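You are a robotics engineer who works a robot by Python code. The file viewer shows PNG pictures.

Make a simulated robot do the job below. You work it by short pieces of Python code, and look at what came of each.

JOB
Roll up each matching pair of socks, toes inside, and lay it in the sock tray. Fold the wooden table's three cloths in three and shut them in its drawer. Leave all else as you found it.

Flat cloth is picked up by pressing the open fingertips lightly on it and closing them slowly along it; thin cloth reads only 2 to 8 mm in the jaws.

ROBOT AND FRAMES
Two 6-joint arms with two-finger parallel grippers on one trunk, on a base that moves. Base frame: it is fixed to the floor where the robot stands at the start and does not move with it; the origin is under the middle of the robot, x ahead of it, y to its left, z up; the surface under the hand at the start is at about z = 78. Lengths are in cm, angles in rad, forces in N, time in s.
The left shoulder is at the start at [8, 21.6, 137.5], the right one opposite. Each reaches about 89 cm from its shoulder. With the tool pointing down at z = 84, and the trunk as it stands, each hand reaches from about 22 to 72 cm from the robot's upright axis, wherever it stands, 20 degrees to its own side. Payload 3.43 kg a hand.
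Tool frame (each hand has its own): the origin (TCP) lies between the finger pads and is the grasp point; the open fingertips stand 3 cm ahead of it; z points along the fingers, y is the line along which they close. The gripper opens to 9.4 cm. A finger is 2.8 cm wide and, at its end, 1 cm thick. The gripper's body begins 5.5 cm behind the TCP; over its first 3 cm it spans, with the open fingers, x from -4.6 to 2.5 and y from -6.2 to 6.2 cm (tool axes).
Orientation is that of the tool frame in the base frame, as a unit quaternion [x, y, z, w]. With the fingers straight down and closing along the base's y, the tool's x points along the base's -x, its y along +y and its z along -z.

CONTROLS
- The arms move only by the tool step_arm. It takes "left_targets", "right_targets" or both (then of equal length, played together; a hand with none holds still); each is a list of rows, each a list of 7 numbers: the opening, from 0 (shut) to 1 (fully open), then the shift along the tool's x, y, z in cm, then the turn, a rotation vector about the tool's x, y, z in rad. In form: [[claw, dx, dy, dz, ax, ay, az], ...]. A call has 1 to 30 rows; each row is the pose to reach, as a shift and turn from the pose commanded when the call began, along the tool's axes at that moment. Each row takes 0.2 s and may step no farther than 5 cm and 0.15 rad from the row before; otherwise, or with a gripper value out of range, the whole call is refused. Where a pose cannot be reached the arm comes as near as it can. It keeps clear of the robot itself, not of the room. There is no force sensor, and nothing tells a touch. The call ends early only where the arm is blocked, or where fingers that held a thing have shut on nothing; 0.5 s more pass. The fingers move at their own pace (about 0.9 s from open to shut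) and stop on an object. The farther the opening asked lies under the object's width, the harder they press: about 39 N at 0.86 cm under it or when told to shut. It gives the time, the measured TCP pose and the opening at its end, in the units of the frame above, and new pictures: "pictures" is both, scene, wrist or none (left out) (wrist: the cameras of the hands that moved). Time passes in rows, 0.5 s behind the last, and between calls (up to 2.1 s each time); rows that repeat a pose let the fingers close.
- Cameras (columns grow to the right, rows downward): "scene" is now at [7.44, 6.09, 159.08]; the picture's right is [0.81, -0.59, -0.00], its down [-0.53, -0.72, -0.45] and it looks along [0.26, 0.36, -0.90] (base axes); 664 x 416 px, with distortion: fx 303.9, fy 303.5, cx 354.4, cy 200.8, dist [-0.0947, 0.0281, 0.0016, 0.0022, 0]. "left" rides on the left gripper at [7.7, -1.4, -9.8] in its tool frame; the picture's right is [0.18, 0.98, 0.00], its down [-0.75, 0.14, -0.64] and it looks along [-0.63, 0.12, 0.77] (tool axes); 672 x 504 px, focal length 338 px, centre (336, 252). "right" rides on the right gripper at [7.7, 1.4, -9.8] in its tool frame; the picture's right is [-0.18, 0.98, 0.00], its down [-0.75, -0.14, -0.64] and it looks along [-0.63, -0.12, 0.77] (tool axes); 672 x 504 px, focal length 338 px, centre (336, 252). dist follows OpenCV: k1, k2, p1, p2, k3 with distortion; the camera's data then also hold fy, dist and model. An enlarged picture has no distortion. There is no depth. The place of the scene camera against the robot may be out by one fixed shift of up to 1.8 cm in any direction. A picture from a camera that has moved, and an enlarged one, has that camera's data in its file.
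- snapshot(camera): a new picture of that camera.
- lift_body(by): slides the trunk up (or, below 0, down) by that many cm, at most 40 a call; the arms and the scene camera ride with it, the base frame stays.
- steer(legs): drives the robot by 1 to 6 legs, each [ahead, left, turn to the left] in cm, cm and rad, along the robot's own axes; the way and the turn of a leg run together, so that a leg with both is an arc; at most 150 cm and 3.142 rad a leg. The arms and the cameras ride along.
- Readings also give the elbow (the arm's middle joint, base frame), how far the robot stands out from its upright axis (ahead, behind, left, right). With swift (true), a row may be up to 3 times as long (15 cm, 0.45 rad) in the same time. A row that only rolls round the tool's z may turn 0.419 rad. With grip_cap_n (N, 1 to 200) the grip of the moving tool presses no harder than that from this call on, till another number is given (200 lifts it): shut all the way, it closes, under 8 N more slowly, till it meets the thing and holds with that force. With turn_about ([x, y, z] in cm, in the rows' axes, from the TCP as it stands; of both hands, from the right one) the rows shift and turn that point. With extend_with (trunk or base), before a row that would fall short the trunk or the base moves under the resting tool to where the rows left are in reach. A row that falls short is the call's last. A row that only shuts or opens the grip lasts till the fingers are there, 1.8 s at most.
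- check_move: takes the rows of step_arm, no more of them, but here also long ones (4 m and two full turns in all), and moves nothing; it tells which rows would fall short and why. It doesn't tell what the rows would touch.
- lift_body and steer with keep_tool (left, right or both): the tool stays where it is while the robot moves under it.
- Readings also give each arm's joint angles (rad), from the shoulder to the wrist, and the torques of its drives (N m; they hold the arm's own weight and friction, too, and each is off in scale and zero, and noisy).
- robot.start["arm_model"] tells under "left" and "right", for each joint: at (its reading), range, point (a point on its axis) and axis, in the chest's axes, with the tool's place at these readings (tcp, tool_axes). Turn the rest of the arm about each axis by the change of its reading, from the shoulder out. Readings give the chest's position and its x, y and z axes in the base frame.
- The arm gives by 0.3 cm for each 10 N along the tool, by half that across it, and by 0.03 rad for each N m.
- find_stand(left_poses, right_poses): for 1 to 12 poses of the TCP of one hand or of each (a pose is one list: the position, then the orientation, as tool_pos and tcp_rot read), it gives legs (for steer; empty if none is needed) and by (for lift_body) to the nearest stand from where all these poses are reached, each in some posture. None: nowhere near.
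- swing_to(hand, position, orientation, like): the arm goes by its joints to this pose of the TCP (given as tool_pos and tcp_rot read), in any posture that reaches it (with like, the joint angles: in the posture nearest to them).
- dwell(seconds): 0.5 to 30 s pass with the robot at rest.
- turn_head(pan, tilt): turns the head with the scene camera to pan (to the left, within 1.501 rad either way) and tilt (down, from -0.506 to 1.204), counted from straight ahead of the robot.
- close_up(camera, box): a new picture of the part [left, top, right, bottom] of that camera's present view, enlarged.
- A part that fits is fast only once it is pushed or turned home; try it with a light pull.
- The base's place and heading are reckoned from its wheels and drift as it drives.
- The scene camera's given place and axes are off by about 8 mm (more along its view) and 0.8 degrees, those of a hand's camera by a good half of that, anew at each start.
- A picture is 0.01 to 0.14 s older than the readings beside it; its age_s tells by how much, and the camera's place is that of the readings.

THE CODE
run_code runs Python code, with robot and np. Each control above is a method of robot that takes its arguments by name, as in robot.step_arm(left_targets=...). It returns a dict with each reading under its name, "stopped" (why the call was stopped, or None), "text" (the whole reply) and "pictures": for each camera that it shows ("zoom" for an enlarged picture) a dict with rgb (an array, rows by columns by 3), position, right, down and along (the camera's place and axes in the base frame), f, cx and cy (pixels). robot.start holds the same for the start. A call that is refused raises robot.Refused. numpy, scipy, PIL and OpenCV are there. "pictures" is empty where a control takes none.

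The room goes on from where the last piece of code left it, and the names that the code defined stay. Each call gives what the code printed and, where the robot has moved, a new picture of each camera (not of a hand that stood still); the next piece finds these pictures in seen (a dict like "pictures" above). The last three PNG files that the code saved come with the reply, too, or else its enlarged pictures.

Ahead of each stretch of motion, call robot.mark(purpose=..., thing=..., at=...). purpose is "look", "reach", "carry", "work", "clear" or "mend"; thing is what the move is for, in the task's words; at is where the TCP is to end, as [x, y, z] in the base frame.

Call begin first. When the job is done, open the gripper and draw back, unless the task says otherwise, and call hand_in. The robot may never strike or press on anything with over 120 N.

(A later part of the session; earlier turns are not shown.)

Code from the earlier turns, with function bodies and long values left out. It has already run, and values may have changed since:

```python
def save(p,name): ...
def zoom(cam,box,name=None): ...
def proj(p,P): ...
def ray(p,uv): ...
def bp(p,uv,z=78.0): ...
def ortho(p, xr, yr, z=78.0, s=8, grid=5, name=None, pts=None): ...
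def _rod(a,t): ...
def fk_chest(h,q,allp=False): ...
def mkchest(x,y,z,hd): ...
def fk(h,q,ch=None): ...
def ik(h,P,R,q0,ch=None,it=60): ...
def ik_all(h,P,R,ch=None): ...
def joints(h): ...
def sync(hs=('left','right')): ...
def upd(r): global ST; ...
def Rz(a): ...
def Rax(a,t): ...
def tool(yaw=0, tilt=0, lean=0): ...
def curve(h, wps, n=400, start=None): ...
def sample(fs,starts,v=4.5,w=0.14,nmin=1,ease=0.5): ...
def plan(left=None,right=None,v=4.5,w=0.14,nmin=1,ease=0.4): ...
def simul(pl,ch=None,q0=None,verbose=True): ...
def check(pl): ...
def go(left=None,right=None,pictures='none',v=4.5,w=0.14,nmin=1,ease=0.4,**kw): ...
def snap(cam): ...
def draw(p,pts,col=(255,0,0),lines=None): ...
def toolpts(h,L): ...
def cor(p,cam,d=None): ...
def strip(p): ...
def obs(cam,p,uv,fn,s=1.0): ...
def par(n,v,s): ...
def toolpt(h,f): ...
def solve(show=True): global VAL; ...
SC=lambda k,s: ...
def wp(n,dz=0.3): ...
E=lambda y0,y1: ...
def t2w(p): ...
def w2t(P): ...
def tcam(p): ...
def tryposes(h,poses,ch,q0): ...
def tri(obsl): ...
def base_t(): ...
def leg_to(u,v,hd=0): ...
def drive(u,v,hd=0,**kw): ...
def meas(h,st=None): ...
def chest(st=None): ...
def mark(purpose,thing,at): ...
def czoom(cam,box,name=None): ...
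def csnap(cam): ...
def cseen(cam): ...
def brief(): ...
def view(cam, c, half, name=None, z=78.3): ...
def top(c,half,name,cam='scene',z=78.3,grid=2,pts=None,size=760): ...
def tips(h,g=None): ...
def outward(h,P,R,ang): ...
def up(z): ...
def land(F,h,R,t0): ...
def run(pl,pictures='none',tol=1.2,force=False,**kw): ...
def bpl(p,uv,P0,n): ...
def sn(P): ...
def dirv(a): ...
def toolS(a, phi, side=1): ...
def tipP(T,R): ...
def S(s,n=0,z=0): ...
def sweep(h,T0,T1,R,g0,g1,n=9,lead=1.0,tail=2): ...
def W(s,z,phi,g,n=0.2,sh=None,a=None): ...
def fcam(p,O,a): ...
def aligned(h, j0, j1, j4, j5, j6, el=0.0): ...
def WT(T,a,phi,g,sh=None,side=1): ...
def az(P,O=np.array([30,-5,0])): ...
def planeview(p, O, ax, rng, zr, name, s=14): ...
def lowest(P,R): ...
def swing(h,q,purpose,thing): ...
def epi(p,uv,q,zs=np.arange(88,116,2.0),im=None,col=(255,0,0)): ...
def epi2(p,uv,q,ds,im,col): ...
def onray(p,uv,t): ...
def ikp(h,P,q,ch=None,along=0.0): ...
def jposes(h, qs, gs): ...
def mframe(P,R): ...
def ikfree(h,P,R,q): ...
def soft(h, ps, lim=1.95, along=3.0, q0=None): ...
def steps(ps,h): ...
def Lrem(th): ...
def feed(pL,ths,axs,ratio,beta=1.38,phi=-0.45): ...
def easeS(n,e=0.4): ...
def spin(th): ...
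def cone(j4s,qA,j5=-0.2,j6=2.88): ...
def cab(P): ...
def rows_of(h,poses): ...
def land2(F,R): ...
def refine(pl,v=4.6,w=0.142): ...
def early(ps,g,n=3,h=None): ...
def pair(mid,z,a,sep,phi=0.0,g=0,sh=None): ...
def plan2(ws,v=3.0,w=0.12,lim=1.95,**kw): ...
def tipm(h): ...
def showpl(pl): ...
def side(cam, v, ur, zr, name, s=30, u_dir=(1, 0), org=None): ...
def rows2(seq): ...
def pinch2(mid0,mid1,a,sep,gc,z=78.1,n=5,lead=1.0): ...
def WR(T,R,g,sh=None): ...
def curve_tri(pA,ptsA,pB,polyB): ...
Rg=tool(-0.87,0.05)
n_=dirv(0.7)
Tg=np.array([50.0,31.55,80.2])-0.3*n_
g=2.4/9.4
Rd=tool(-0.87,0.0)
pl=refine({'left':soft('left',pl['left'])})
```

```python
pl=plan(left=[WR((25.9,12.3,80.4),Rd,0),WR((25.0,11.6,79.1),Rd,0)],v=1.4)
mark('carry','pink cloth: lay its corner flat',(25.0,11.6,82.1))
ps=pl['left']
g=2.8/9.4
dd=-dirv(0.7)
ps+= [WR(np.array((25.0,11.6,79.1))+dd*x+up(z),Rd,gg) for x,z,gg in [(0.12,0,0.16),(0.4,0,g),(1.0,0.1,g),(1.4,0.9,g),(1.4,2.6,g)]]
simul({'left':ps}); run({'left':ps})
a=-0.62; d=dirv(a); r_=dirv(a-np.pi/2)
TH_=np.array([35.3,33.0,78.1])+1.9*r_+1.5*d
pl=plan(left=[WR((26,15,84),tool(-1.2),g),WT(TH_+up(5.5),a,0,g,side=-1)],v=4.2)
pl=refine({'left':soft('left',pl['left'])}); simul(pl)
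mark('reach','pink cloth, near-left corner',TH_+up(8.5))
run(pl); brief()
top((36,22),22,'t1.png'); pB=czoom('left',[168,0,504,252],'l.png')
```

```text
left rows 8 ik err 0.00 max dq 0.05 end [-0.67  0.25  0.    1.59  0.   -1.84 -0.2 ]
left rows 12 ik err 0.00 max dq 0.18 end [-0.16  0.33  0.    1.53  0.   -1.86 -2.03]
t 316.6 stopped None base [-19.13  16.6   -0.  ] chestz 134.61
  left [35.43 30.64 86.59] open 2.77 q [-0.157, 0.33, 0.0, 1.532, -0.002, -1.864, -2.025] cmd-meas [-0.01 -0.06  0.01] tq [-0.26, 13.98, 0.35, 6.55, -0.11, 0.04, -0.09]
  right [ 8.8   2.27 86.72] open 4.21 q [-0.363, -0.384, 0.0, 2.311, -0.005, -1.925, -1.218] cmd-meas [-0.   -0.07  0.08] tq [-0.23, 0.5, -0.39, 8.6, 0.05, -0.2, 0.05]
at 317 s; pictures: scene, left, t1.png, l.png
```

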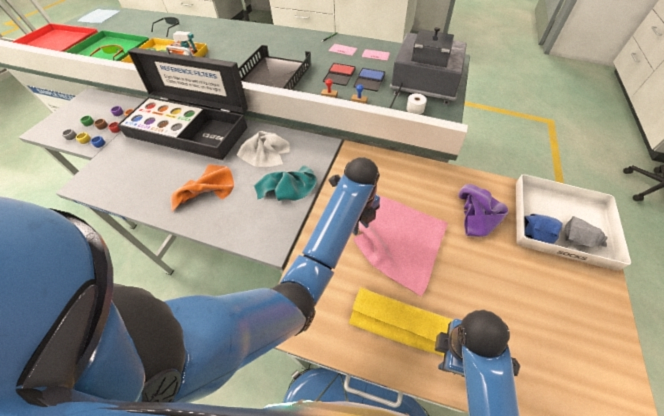

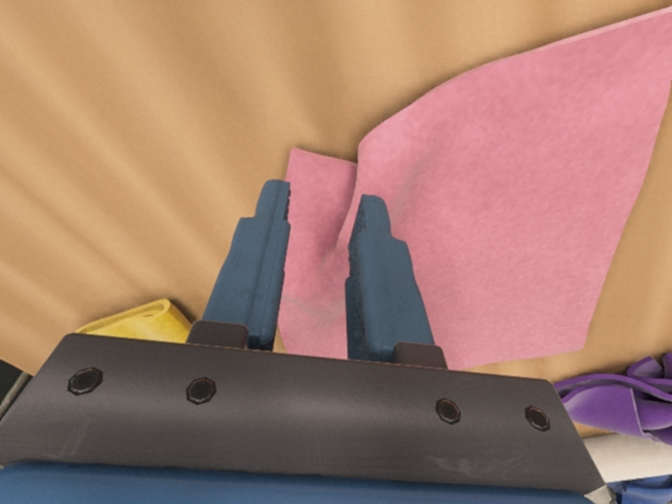

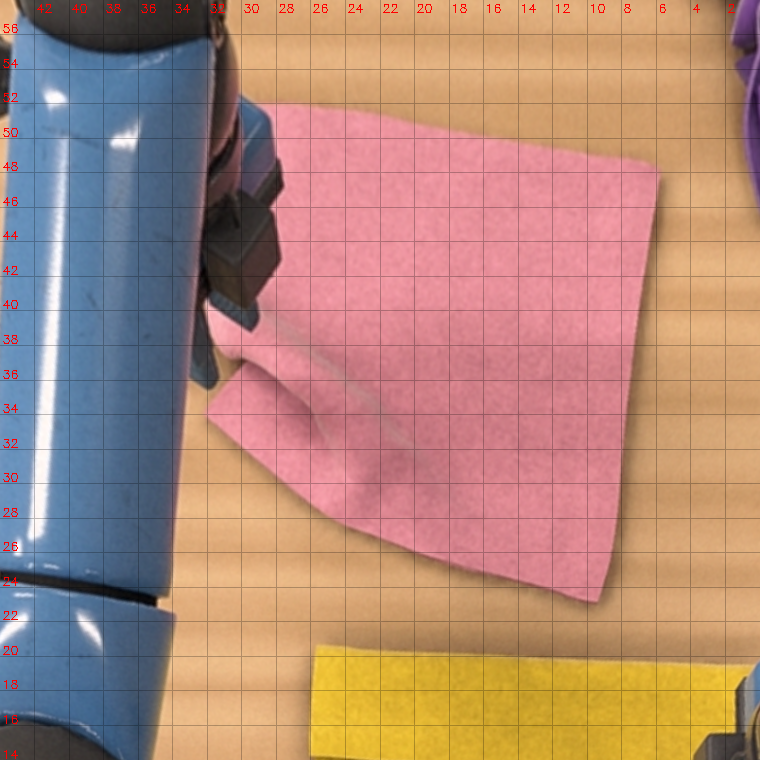

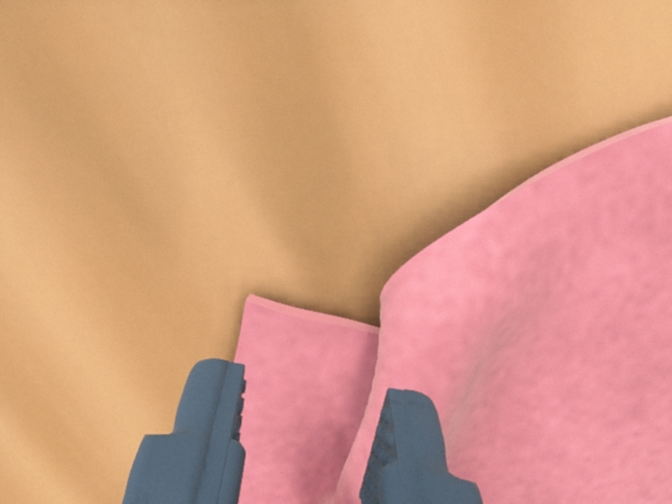

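```python
pA=view('scene',(35,30),7,'a.png',z=78.5)
print('H',bp(pB,(249,297),78.4), 'edge',bp(pB,(236,360),78.4),'under',bp(pB,(378,329),78.4))
pL=csnap('left'); print([bp(pL,uv,78.4).round(1) for uv in [(292,148),(281,330),(584,347),(670,12)]])
top((26,12),7,'t1.png',grid=1,z=78.35); top((35,30),7,'t2.png',grid=1,z=78.35,cam='left')
```

```text
H [34.13237323 32.29349406 78.4       ] edge [32.87359459 30.80705544 78.4       ] under [36.95026195 29.98950951 78.4       ]
[array([34.1, 32.3, 78.4]), array([25.6, 19. , 78.4]), array([48.6,  5.7, 78.4]), array([51.8, 30.9, 78.4])]
at 317 s; pictures: a.png, t1.png, t2.png
```

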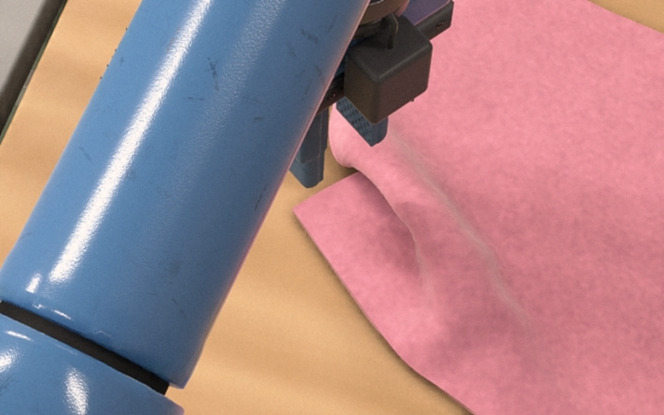

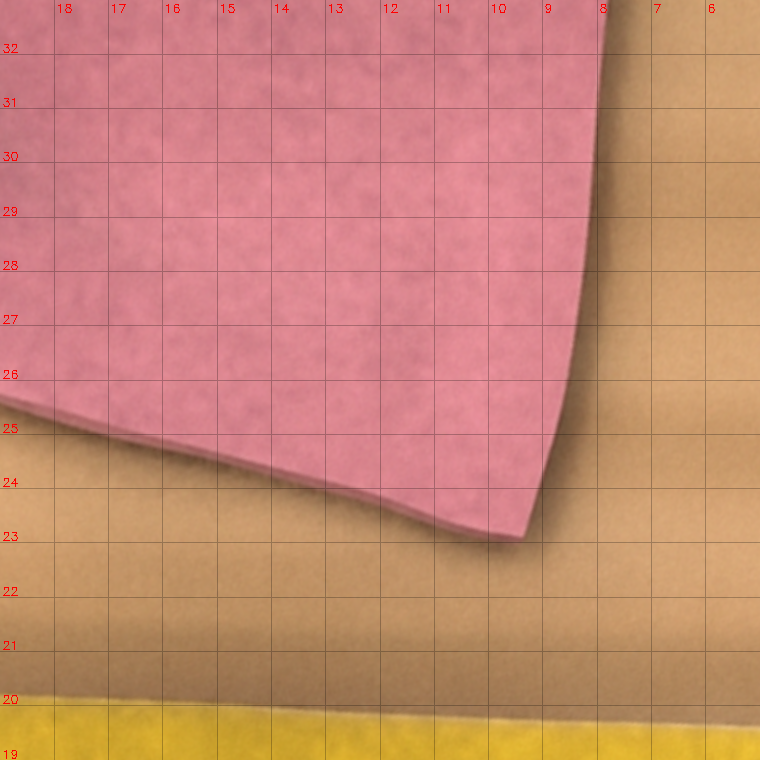

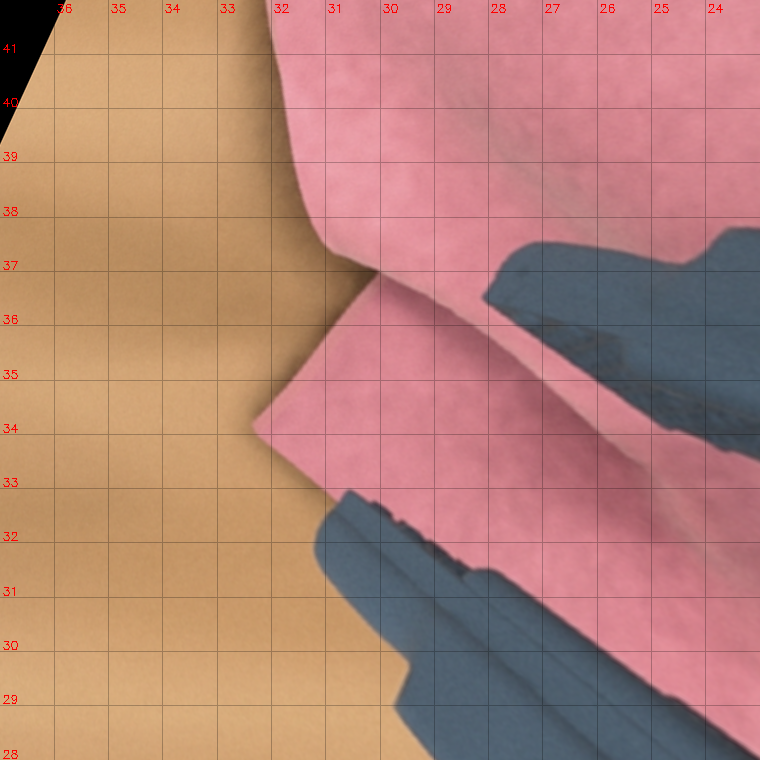

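```python
gc=3.4; g=gc/9.4
aL=-0.68; dL=dirv(aL); TL=np.array([34.12,32.3,78.1])+1.9*dirv(aL-np.pi/2)+2.2*dL
aR=-0.28; dR=dirv(aR); TR=np.array([23.0,9.38,78.1])+1.9*dirv(aR+np.pi/2)+2.2*dR
pl=plan(left=[WT(TL-1.7*dL+up(3.0),aL,0,g,side=-1),WT(TL-1.7*dL+up(1.5),aL,0,g,side=-1)],right=[WT((17,6.5,84.0),-0.14,0,g),WT(TR+up(3.5)-0.8*dR,aR,0,g)],v=3.6)
pl['left']=early(pl['left'],g,1,'left')+[WT(TL-x*dL+up(z),aL,0,g,side=-1) for x,z in [(1.6,0.7),(0.9,0.6),(0.15,0.55),(0,0.25),(0,0)]]
pl['right']=early(pl['right'],g,1,'right')+[WT(TR+up(z),aR,0,g) for z in (2.3,1.4,0.7,0.25,0)]
pl={h:soft(h,ps) for h,ps in pl.items()}; showpl(pl)
mark('reach','pink cloth, both near corners',TL+up(3))
run(pl); brief()
czoom('left',[168,126,504,378],'l.png'); czoom('right',[168,126,504,378],'r.png')
```

```text
left rows 12 ik err 0.01 max dq 0.03 end [-0.19  0.3   0.    1.41  0.   -1.7  -2.06]
right rows 12 ik err 0.01 max dq 0.12 end [-0.41  0.11  0.    1.65 -0.   -1.77 -0.89]
0  l T[34.9 30.6 83.3] ax[0. 0.] g3.4 | r T[10.6  3.1 83.9] ax[0. 0.] g3.4 | sep 36.6
1  l T[34.3 30.5 82.8] ax[0. 0.] g3.4 | r T[13.   4.4 84. ] ax[0.01 0.01] g3.4 | sep 33.8
2  l T[33.7 30.5 82.2] ax[0. 0.] g3.4 | r T[15.6  5.8 84. ] ax[0.03 0.01] g3.4 | sep 30.7
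3  l T[33.4 30.5 81.5] ax[0. 0.] g3.4 | r T[18.4  7.2 83.9] ax[0.03 0.01] g3.4 | sep 27.8
4  l T[33.3 30.5 80.8] ax[0. 0.] g3.4 | r T[21.   8.7 83.3] ax[0. 0.] g3.4 | sep 25.2
5  l T[33.3 30.5 80.1] ax[0. 0.] g3.4 | r T[23.2  9.9 82.4] ax[0. 0.] g3.4 | sep 23.1
6  l T[33.3 30.5 79.6] ax[0. 0.] g3.4 | r T[24.9 10.8 81.6] ax[0. 0.] g3.4 | sep 21.5
7  l T[33.4 30.4 78.8] ax[0. 0.] g3.4 | r T[25.6 10.6 80.4] ax[0. 0.] g3.4 | sep 21.4
8  l T[33.9 30.  78.7] ax[0. 0.] g3.4 | r T[25.6 10.6 79.5] ax[0. 0.] g3.4 | sep 21.1
9  l T[34.5 29.5 78.6] ax[0. 0.] g3.4 | r T[25.6 10.6 78.8] ax[0. 0.] g3.4 | sep 20.9
10  l T[34.6 29.4 78.4] ax[0. 0.] g3.4 | r T[25.6 10.6 78.4] ax[0. 0.] g3.4 | sep 20.9
11  l T[34.6 29.4 78.1] ax[0. 0.] g3.4 | r T[25.6 10.6 78.1] ax[0. 0.] g3.4 | sep 20.9
every row is in reach
every row is in reach
t 319.3 stopped None base [-19.14  16.61  -0.  ] chestz 134.63
  left [34.64 29.47 81.33] open 3.38 q [-0.185, 0.298, 0.0, 1.408, -0.005, -1.705, -2.059] cmd-meas [-0.01 -0.03 -0.23] tq [-0.75, 11.93, 0.36, 5.31, 0.28, 0.18, -0.02]
  right [25.67 10.69 81.36] open 3.42 q [-0.412, 0.117, 0.0, 1.655, -0.007, -1.768, -0.887] cmd-meas [-0.03 -0.1  -0.26] tq [-1.12, 5.02, -0.12, 6.55, 0.28, -0.04, 0.0]
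at 319 s; pictures: scene, right, left, l.png, r.png
```

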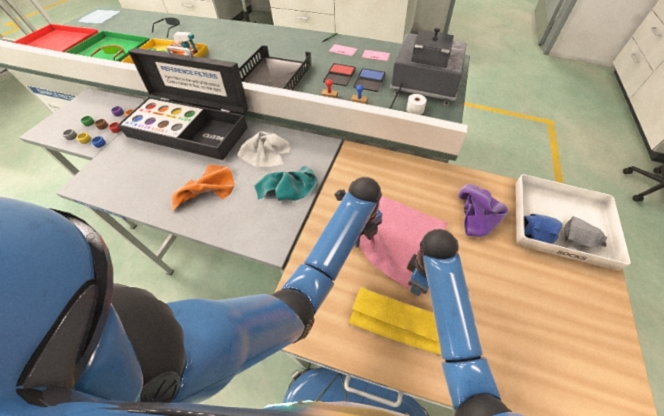

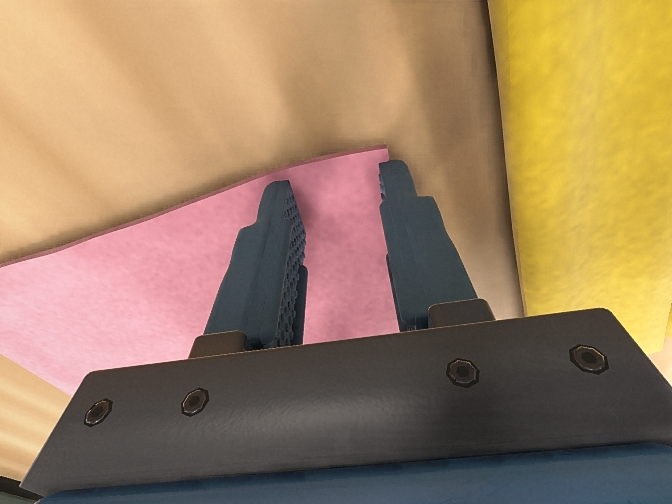

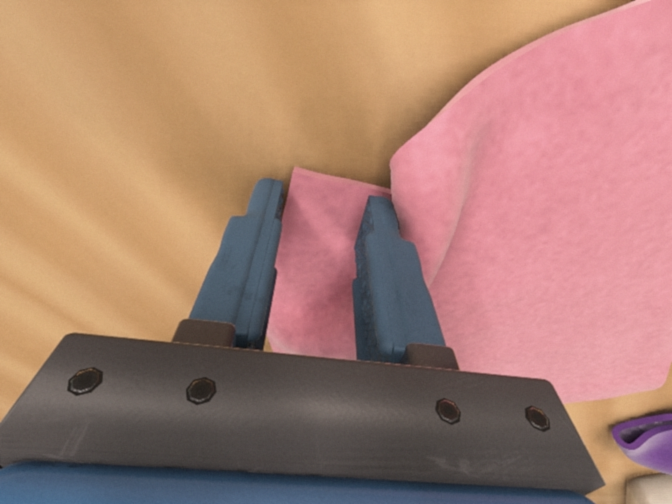

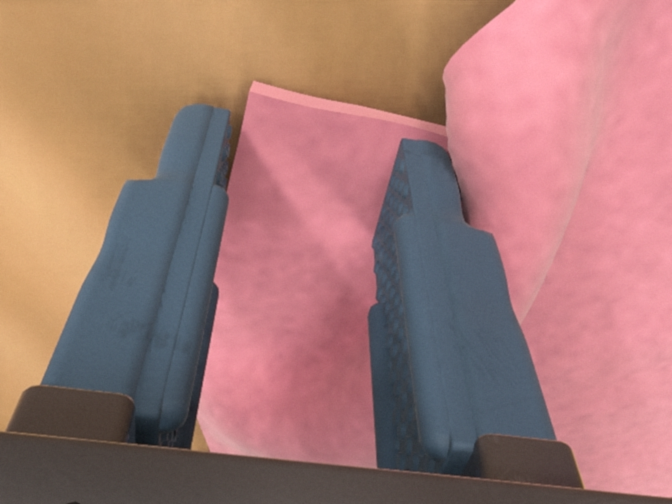

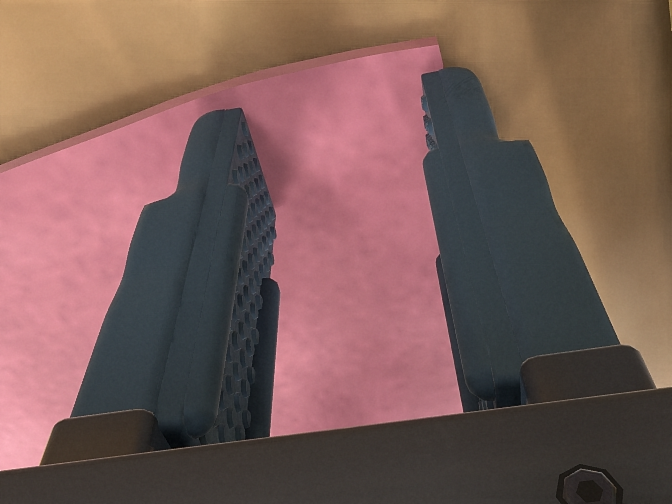

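```python
g2=2.7/9.4; TL2=TL+0.55*dL
ps=[WT(TL+0.1*dL+up(0.65),aL,0,g2,side=-1),WT(TL+0.35*dL+up(0.75),aL,0,g2,side=-1),WT(TL2+up(0.65),aL,0,g2,side=-1),WT(TL2+up(0.25),aL,0,g2,side=-1),WT(TL2,aL,0,g2,side=-1)]
mark('reach','pink cloth, both near corners',TL2+up(3))
run({'left':ps}); brief()
czoom('left',[168,126,504,378],'l.png')
```

```text
t 320.6 stopped None base [-19.13  16.6   -0.  ] chestz 134.62
  left [35.07 29.11 81.35] open 2.59 q [-0.19, 0.314, 0.0, 1.388, 0.0, -1.702, -2.056] cmd-meas [-0.01 -0.01 -0.25] tq [-0.17, 12.11, 0.32, 4.57, 0.04, 0.13, -0.04]
  right [25.67 10.69 81.36] open 3.42 q [-0.414, 0.117, 0.0, 1.656, -0.007, -1.77, -0.887] cmd-meas [-0.03 -0.1  -0.26] tq [-0.31, 5.49, -0.29, 6.15, 0.18, 0.01, -0.03]
at 321 s; pictures: scene, left, l.png
```

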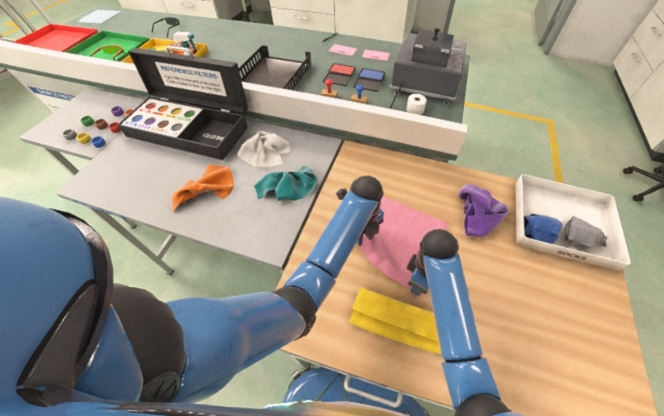

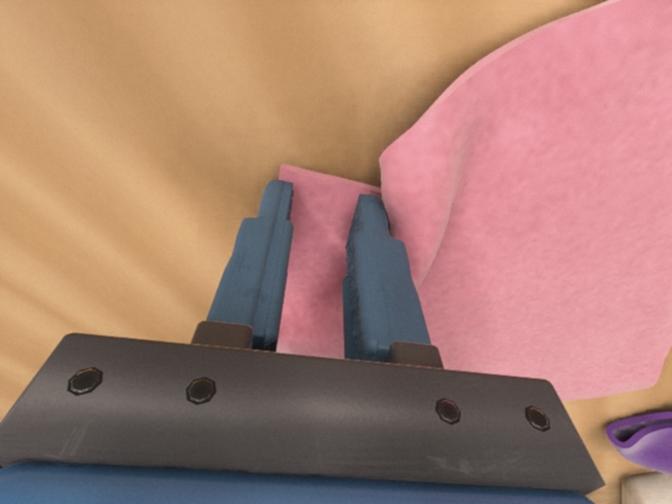

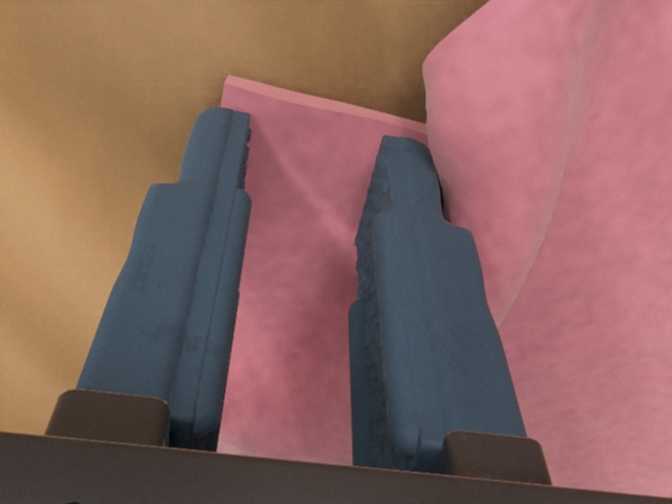

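```python
def pinch1(T0,T1,R,g0,n=4):
    ps=[]
    for k in range(1,n+2):
        f=k/(n+1); ps.append((tipP(T0+(T1-T0)*f+up(0.1 if k>n else 0),R),R,g0*max(0,1-k/n)))
    ps.append((tipP(T1+up(0.35),R),R,0)); return ps
pl={'left':pinch1(TL2,TL2-0.8*dL,toolS(aL,0,-1),g2),'right':pinch1(TR,TR+0.9*dR,toolS(aR,0,1),g)}
run(pl); brief()
czoom('left',[168,126,504,378],'l.png'); czoom('right',[168,126,504,378],'r.png')
```

```text
t 322.3 stopped None base [-19.13  16.6   -0.  ] chestz 134.59
  left [34.45 29.64 81.45] open 0.29 q [-0.183, 0.291, 0.0, 1.426, -0.003, -1.721, -2.065] cmd-meas [-0.   -0.04 -0.  ] tq [0.19, 13.55, 0.44, 5.85, -0.08, -0.16, 0.0]
  right [26.5  10.44 81.45] open 0.58 q [-0.398, 0.136, 0.0, 1.637, -0.003, -1.773, -0.901] cmd-meas [ 0.   -0.09 -0.  ] tq [0.26, 7.12, 0.17, 8.09, -0.07, -0.18, -0.02]
at 323 s; pictures: scene, right, left, l.png, r.png
```

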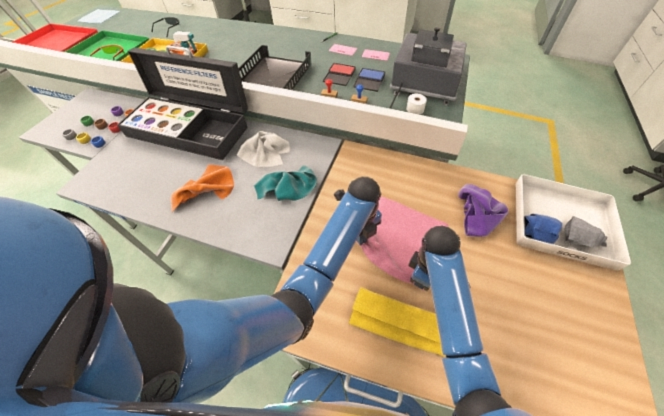

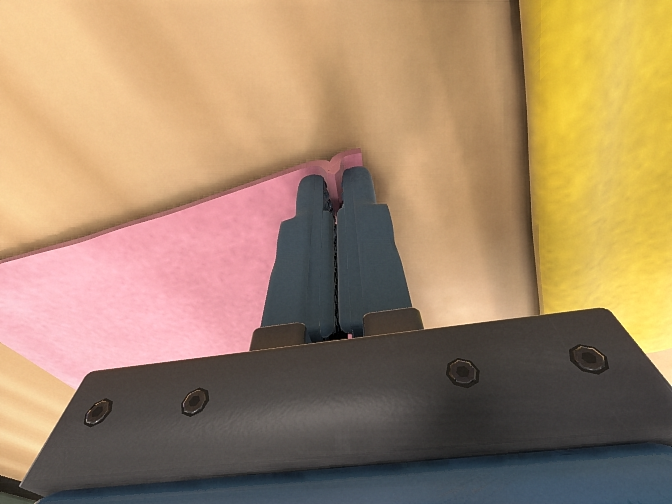

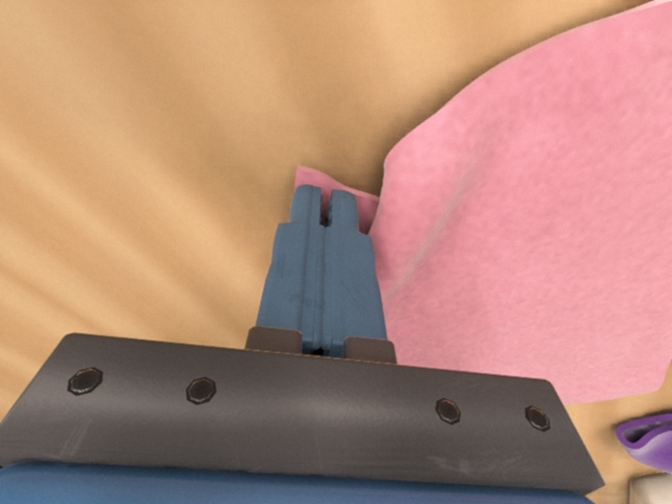

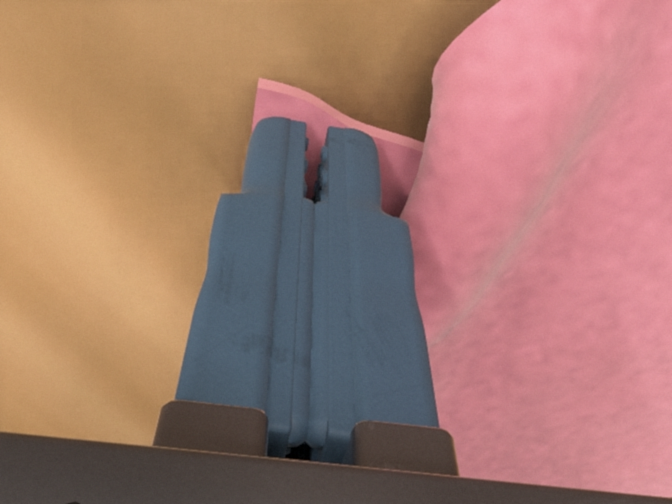

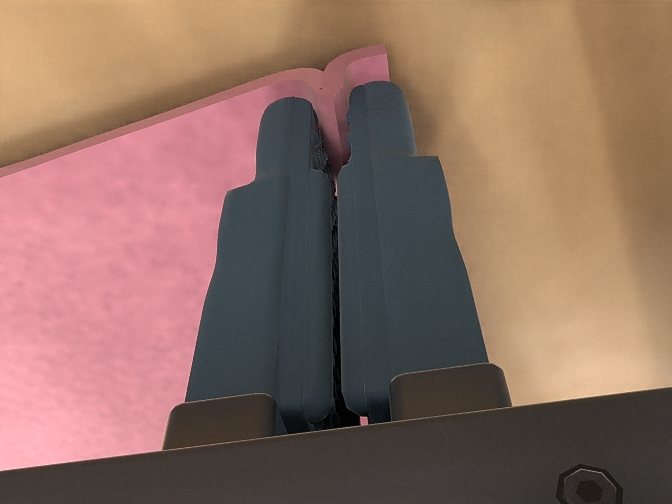

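```python
T0=TL2-0.8*dL
pl=plan(left=[WT((31.0,31.3,78.12),-0.42,0,0,side=-1),WT((27.2,32.2,78.12),-0.15,0,0,side=-1)],v=1.7)
ps=[WT(T0,aL,0,0,side=-1)]+[WT(np.r_[(P+3*R[:,2])[:2],78.12],0,0,0)[:0]+(tipP(np.r_[(P+3*R[:,2])[:2],78.12],R),R,0) for P,R,_ in pl['left']]
pl={'left':ps}; showpl(pl)
mark('mend','pink cloth: slide the near-left corner out of the Z-fold',(27.2,32.2,81.1))
run(pl); brief()
czoom('left',[168,126,504,378],'l.png'); top((36,22),22,'t1.png')
```

```text
left rows 7 ik err 0.00 max dq 0.10 end [-0.15  0.08  0.    1.7   0.   -1.78 -1.57]
0  l T[34.4 29.6 78.1] ax[0. 0.] g0.0 |
1  l T[33.6 30.1 78.1] ax[0. 0.] g0.0 |
2  l T[32.3 30.8 78.1] ax[0. 0.] g0.0 |
3  l T[30.9 31.3 78.1] ax[0. 0.] g0.0 |
4  l T[29.5 31.7 78.1] ax[0. 0.] g0.0 |
5  l T[28.2 32.  78.1] ax[0. 0.] g0.0 |
6  l T[27.2 32.2 78.1] ax[0. 0.] g0.0 |
every row is in reach
every row is in reach
t 324.6 stopped None base [-19.13  16.6   -0.  ] chestz 134.61
  left [27.36 32.13 81.35] open 0.29 q [-0.154, 0.08, 0.0, 1.702, -0.003, -1.777, -1.571] cmd-meas [-0.16  0.07 -0.23] tq [1.13, 6.34, 0.43, 4.11, -0.26, -0.68, -0.03]
  right [26.48 10.45 81.47] open 0.58 q [-0.398, 0.136, 0.0, 1.637, -0.003, -1.772, -0.902] cmd-meas [ 0.02 -0.1  -0.02] tq [-0.17, 6.55, 0.09, 8.09, -0.15, -0.21, 0.0]
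at 325 s; pictures: scene, left, l.png, t1.png
```

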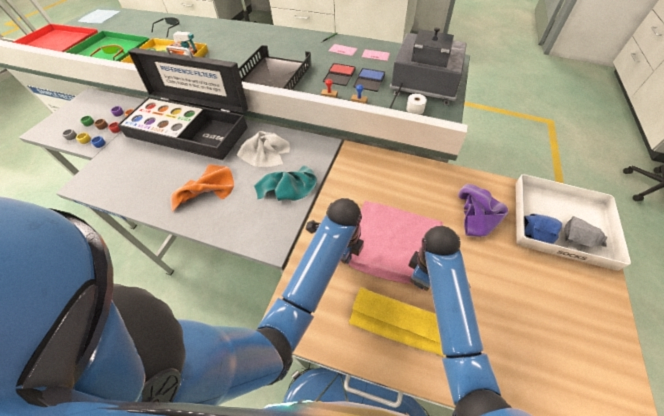

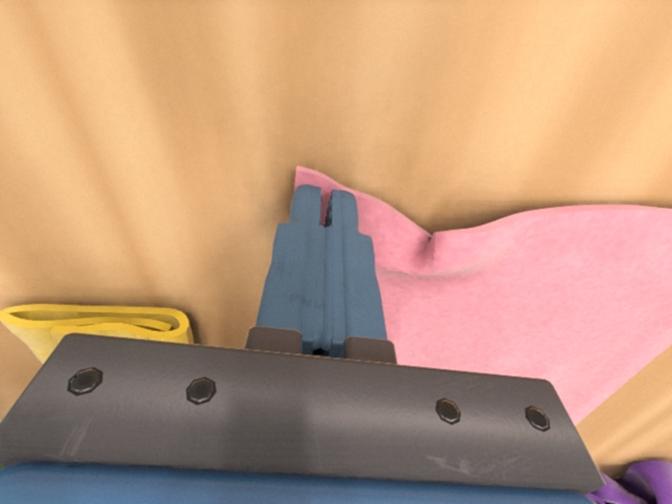

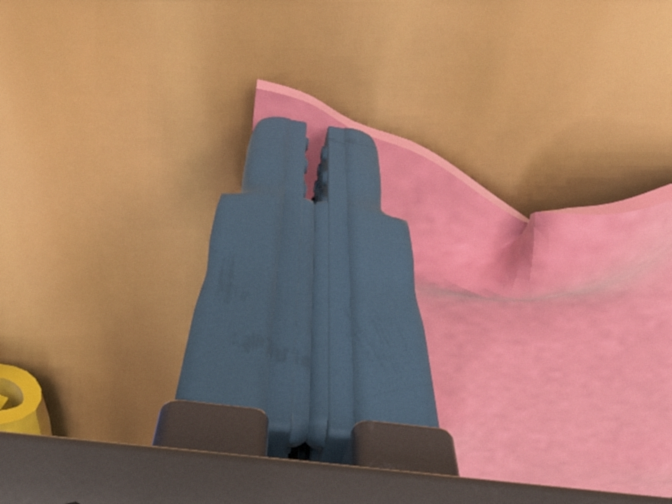

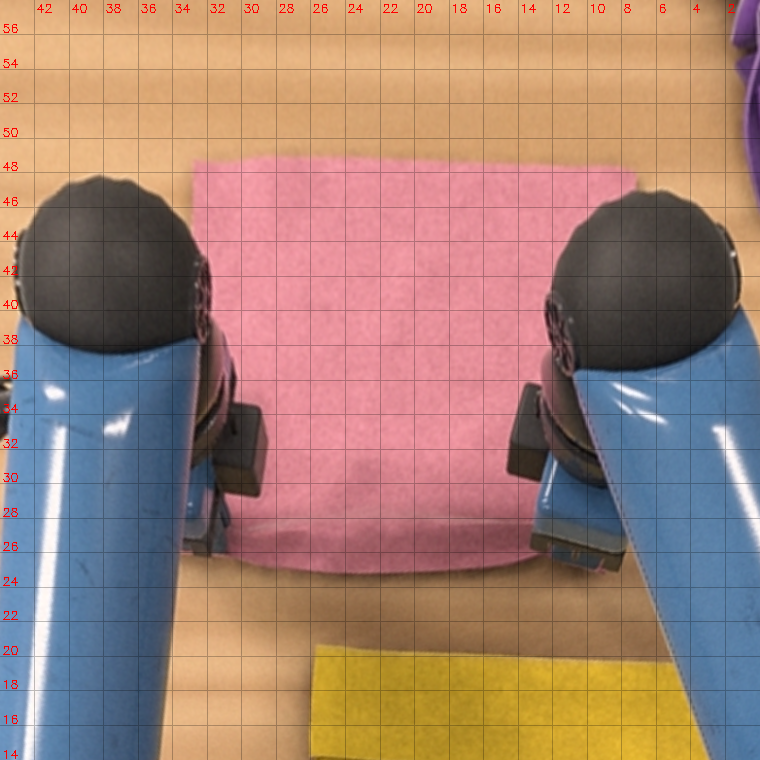

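```python
pB=czoom('left',[340,150,560,315],'l.png'); top((34,30),10,'t1.png',cam='left',grid=1,z=78.4); side('left',32.6,(22,49),(76,88),'r.png')
```

```text
at 325 s; pictures: l.png, t1.png, r.png
```

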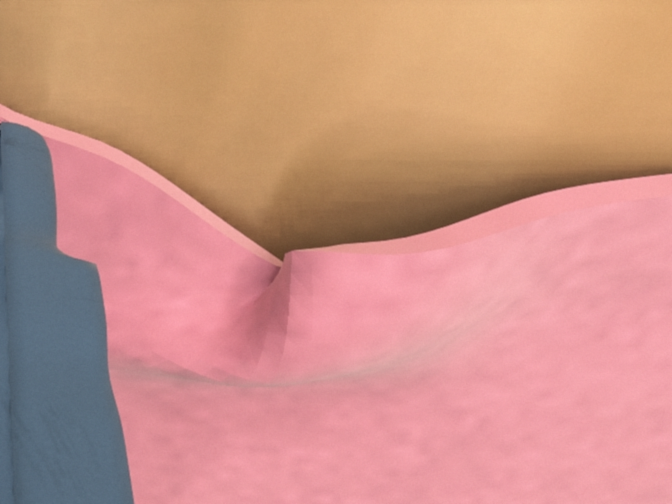

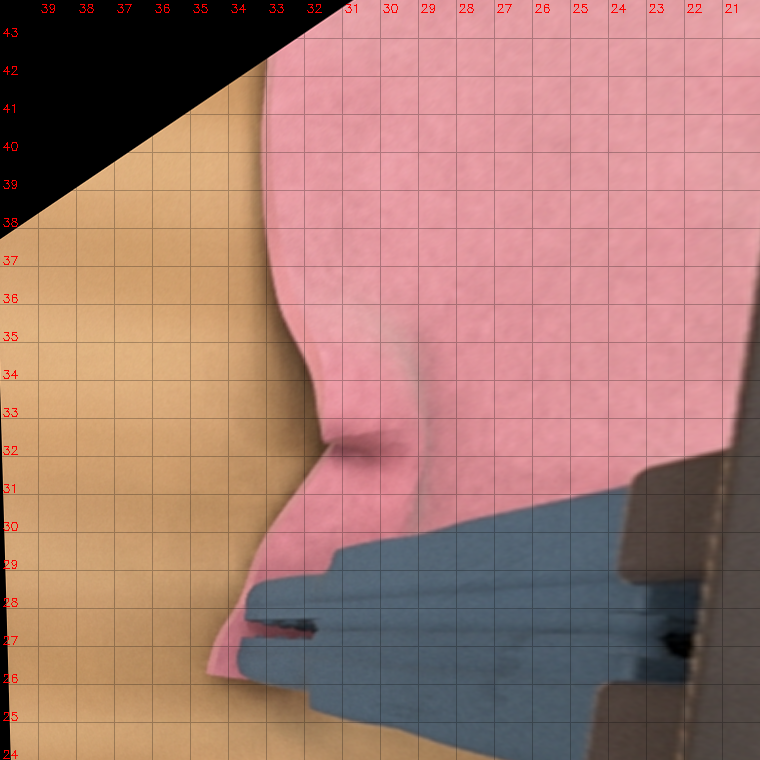

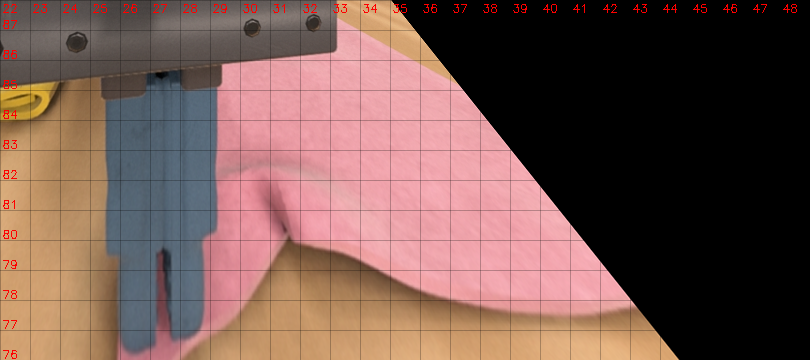

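```python
g1=5.4/9.4; Tm=np.array([32.9,31.0,78.1])
pl=plan(left=[WT((28.2,32.0,80.6),-0.1,0,0.25,side=-1),WT(Tm+np.array([-0.8,0.1,2.9]),0,0,g1,side=-1),WT(Tm+up(0.4),0,0,g1,side=-1)],v=1.9)
ps=[pl['left'][0]]+[(P,R,gg) for (P,R,_),gg in zip(pl['left'][1:],[0.3,0.5]+[g1]*20)]+[WT(Tm,0,0,g1,side=-1)]
showpl({'left':ps})
mark('mend','pink cloth: smooth out the tuck',Tm+up(3))
run({'left':ps}); brief()
czoom('left',[168,126,504,378],'l.png')
```

```text
left rows 9 ik err 0.01 max dq 0.05 end [-0.16  0.24  0.    1.48  0.   -1.73 -1.41]
0  l T[27.4 32.2 79.2] ax[0. 0.] g0.8 |
1  l T[27.8 32.1 80.3] ax[0. 0.] g2.8 |
2  l T[28.6 31.9 80.7] ax[0. 0.] g4.7 |
3  l T[30.2 31.5 80.9] ax[0. 0.] g5.4 |
4  l T[31.7 31.2 81. ] ax[0. 0.] g5.4 |
5  l T[32.4 31.1 80.8] ax[0. 0.] g5.4 |
6  l T[32.8 31.  79.7] ax[0. 0.] g5.4 |
7  l T[32.9 31.  78.5] ax[0. 0.] g5.4 |
8  l T[32.9 31.  78.1] ax[0. 0.] g5.4 |
every row is in reach
every row is in reach
t 326.6 stopped None base [-19.14  16.61  -0.  ] chestz 134.62
  left [32.91 31.01 81.35] open 5.44 q [-0.161, 0.243, 0.0, 1.489, -0.007, -1.735, -1.408] cmd-meas [-0.01 -0.01 -0.25] tq [0.21, 10.9, 0.45, 4.23, 0.0, 0.35, -0.07]
  right [26.44 10.45 81.48] open 0.58 q [-0.398, 0.136, 0.0, 1.637, -0.005, -1.772, -0.902] cmd-meas [ 0.06 -0.1  -0.03] tq [-0.02, 6.95, -0.23, 8.26, 0.04, -0.16, -0.02]
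at 327 s; pictures: scene, left, l.png
```

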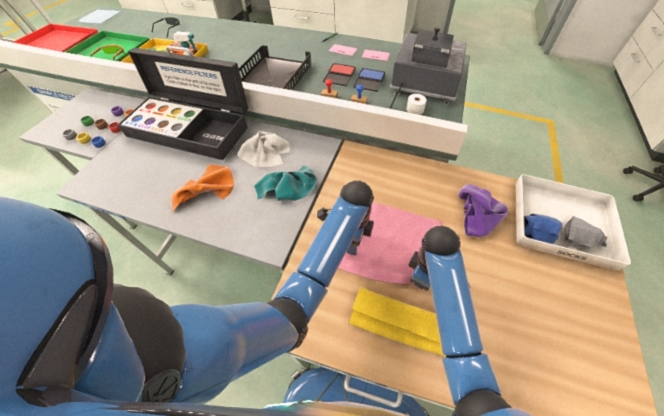

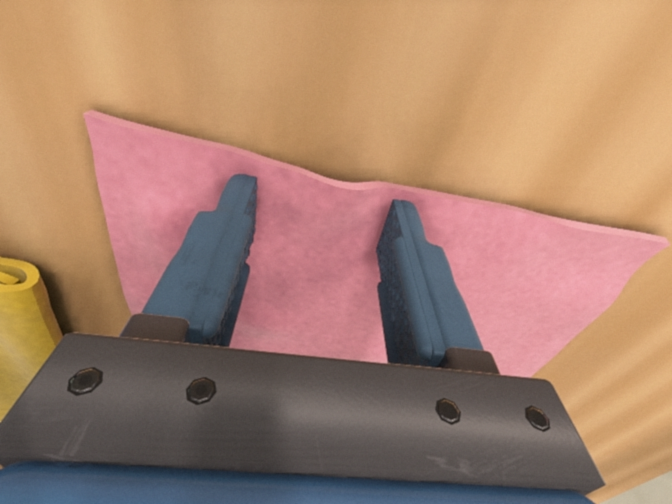

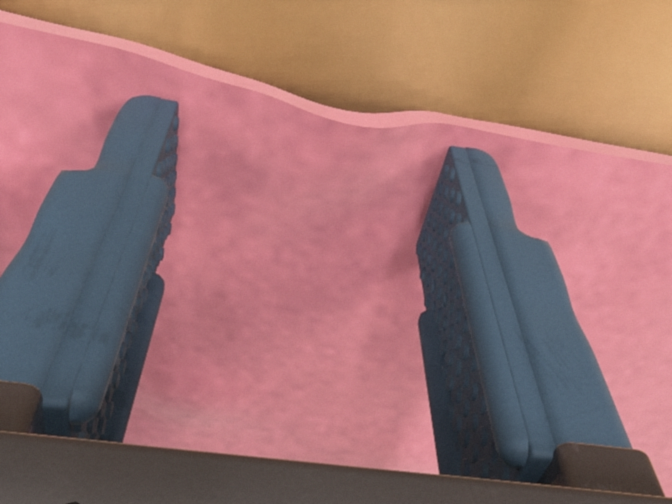

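```python
pL=csnap('left'); print([bp(pL,uv,78.38).round(2) for uv in [(85,113),(124,335),(670,242)]])
top((27,30),7,'t1.png',grid=1,z=78.38); top((36,22),22,'t2.png')
```

```text
[array([23.89, 33.88, 78.38]), array([22.68, 20.8 , 78.38]), array([49.09, 32.62, 78.38])]
at 327 s; pictures: t1.png, t2.png
```

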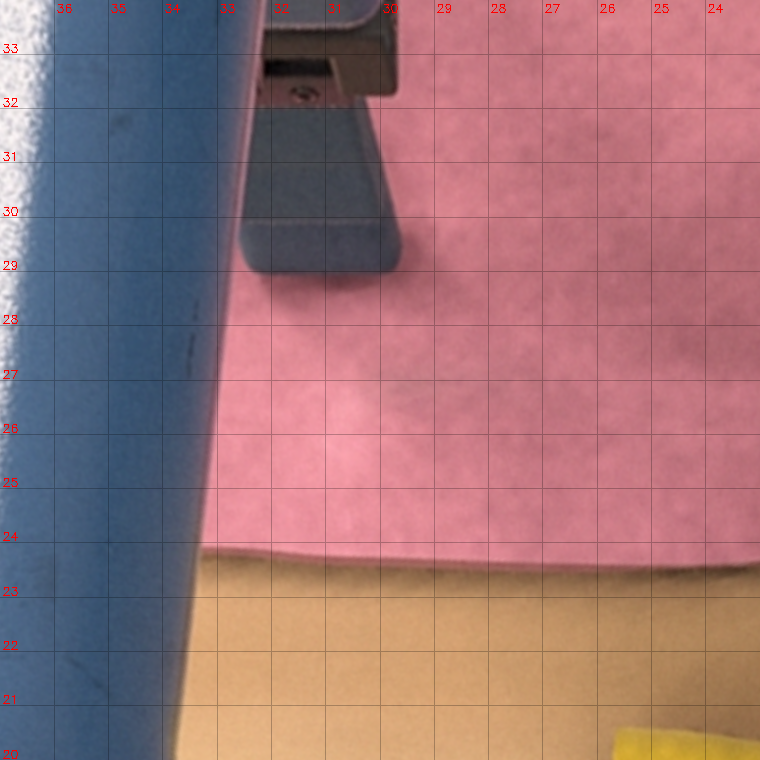

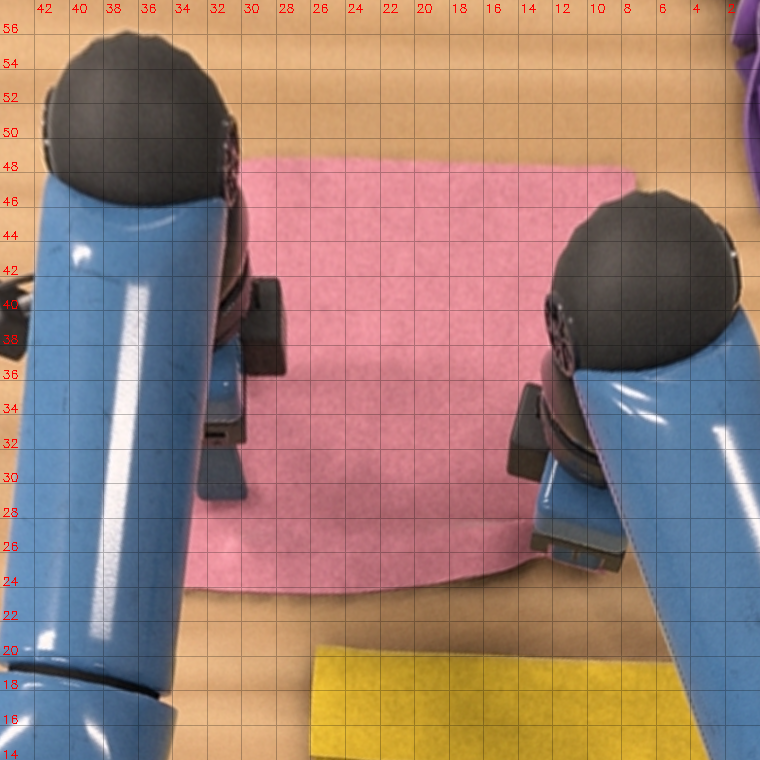

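```python
aL=-0.08; dL=dirv(aL); g=3.7/9.4
TL=np.array([23.85,33.85,78.1])+1.9*dirv(aL-np.pi/2)+2.25*dL
pl=plan(left=[WT((32.0,31.1,79.9),0,0,g,side=-1),WT(TL+np.array([1.2,-0.1,1.8]),aL,0,g,side=-1),WT(TL+up(0.35),aL,0,g,side=-1)],v=2.2)
ps=[(P,R,gg) for (P,R,_),gg in zip(pl['left'],[5.4/9.4]+[g]*20)]+[WT(TL,aL,0,g,side=-1)]
mark('reach','pink cloth, near-left corner',TL+up(3))
run({'left':ps}); brief()
czoom('left',[168,126,504,378],'l.png')
```

```text
t 328.3 stopped None base [-19.13  16.6   -0.  ] chestz 134.62
  left [25.98 31.75 81.32] open 3.74 q [-0.171, 0.044, 0.0, 1.744, -0.009, -1.782, -1.47] cmd-meas [-0.04  0.03 -0.22] tq [-0.82, 6.19, 0.38, 4.49, 0.3, -0.15, -0.02]
  right [26.47 10.44 81.47] open 0.58 q [-0.398, 0.136, 0.0, 1.637, -0.005, -1.772, -0.902] cmd-meas [ 0.04 -0.09 -0.02] tq [-0.19, 6.62, -0.39, 8.12, 0.01, -0.19, 0.0]
at 328 s; pictures: scene, left, l.png
```

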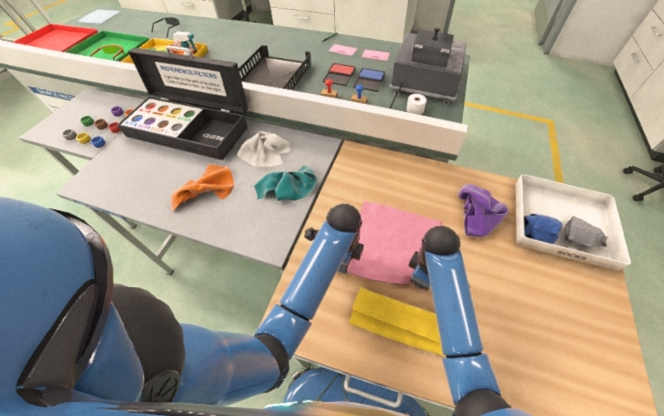

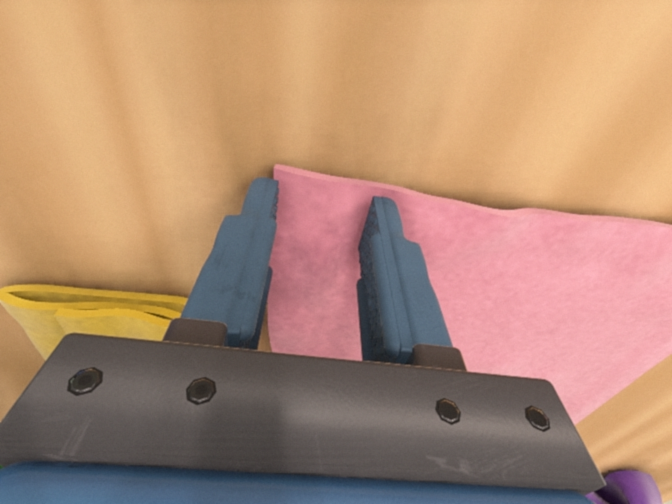

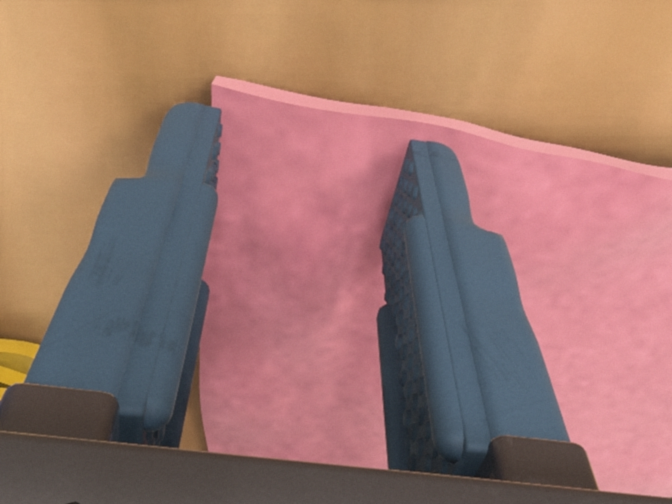

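```python
run({'left':pinch1(TL,TL+0.9*dL,toolS(aL,0,-1),g)}); brief()
czoom('left',[168,126,504,378],'l.png')
```

```text
t 330.0 stopped None base [-19.13  16.6   -0.  ] chestz 134.6
  left [26.81 31.72 81.46] open 0.43 q [-0.166, 0.068, 0.0, 1.721, -0.003, -1.785, -1.48] cmd-meas [ 0.03 -0.02 -0.01] tq [0.23, 10.03, 0.39, 6.29, -0.06, -0.05, 0.0]
  right [26.48 10.44 81.46] open 0.58 q [-0.398, 0.136, 0.0, 1.637, -0.005, -1.773, -0.902] cmd-meas [ 0.03 -0.09 -0.01] tq [-0.23, 7.01, -0.01, 8.32, -0.04, -0.07, -0.01]
at 330 s; pictures: scene, left, l.png
```

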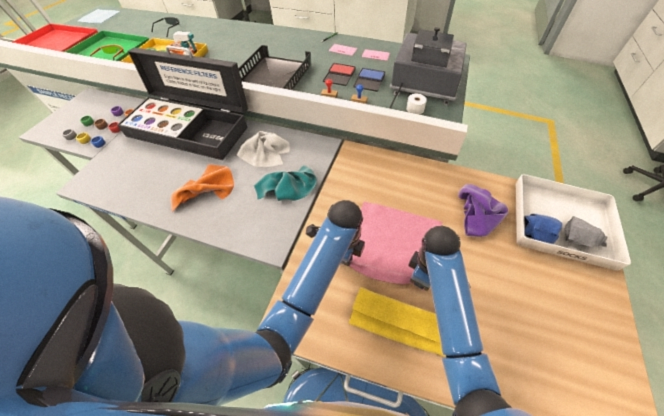

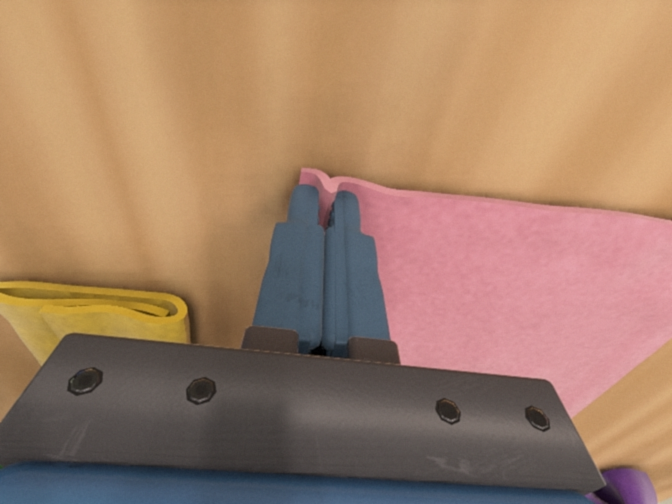

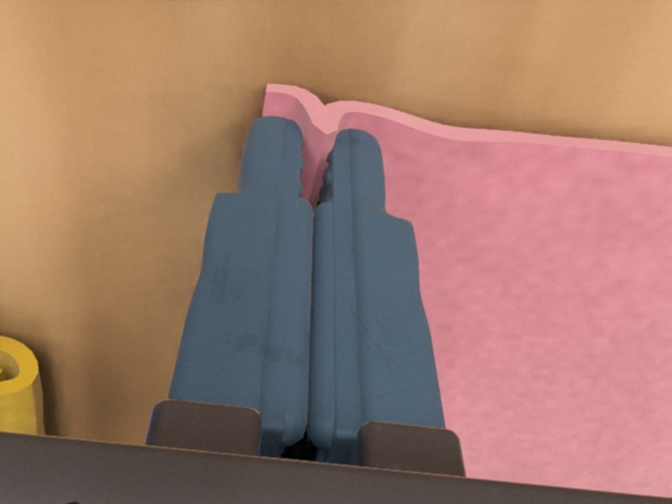

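```python
pl=plan2([pair((25.0,21.0),81.5,-0.03,21.3),pair((21.0,20.9),84.3,-0.01,21.3)],v=2.0)
showpl(pl)
mark('work','pink cloth: spread it square',(21,31.5,87.3))
run(pl); brief()
top((32,21),18,'t1.png')
side('left',33.3,(16,43),(76,88),'l.png'); side('right',7.9,(16,43),(76,88),'r.png')
```

```text
left rows 7 ik err 0.00 max dq 0.06 end [-0.2  -0.07  0.    2.06  0.   -1.95 -1.38]
right rows 7 ik err 0.01 max dq 0.09 end [-0.45  0.01  0.    1.98  0.   -1.95 -1.11]
0  l T[26.5 31.7 79.4] ax[0. 0.] g0.0 | r T[26.4 10.4 78.8] ax[0. 0.] g0.0 | sep 21.3
1  l T[26.  31.7 80.5] ax[0. 0.] g0.0 | r T[26.2 10.4 79.4] ax[0. 0.] g0.0 | sep 21.3
2  l T[25.3 31.6 81.6] ax[0. 0.] g0.0 | r T[25.6 10.4 80.2] ax[0. 0.] g0.0 | sep 21.3
3  l T[24.3 31.6 82.5] ax[0. 0.] g0.0 | r T[24.9 10.4 81.2] ax[0. 0.] g0.0 | sep 21.3
4  l T[23.2 31.6 83.3] ax[ 0. -0.] g0.0 | r T[23.9 10.3 82.2] ax[0. 0.] g0.0 | sep 21.3
5  l T[22.  31.6 83.9] ax[ 0.03 -0.01] g0.0 | r T[22.3 10.3 83.4] ax[0. 0.] g0.0 | sep 21.3
6  l T[21.1 31.5 84.3] ax[ 0.04 -0.01] g0.0 | r T[20.9 10.3 84.3] ax[0.03 0.01] g0.0 | sep 21.3
every row is in reach
every row is in reach
t 331.9 stopped None base [-19.13  16.6   -0.  ] chestz 134.61
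  left [21.04 31.56 87.22] open 0.43 q [-0.202, -0.072, 0.0, 2.061, -0.005, -1.957, -1.374] cmd-meas [-0.05  0.02  0.08] tq [0.22, 7.68, 0.4, 6.23, -0.09, 0.02, -0.03]
  right [20.81 10.26 87.25] open 0.54 q [-0.454, 0.003, 0.0, 1.981, 0.0, -1.951, -1.114] cmd-meas [-0.   -0.05  0.05] tq [-0.47, 5.57, -0.32, 8.49, 0.1, -0.24, 0.0]
at 332 s; pictures: scene, right, left, t1.png, l.png, r.png
```

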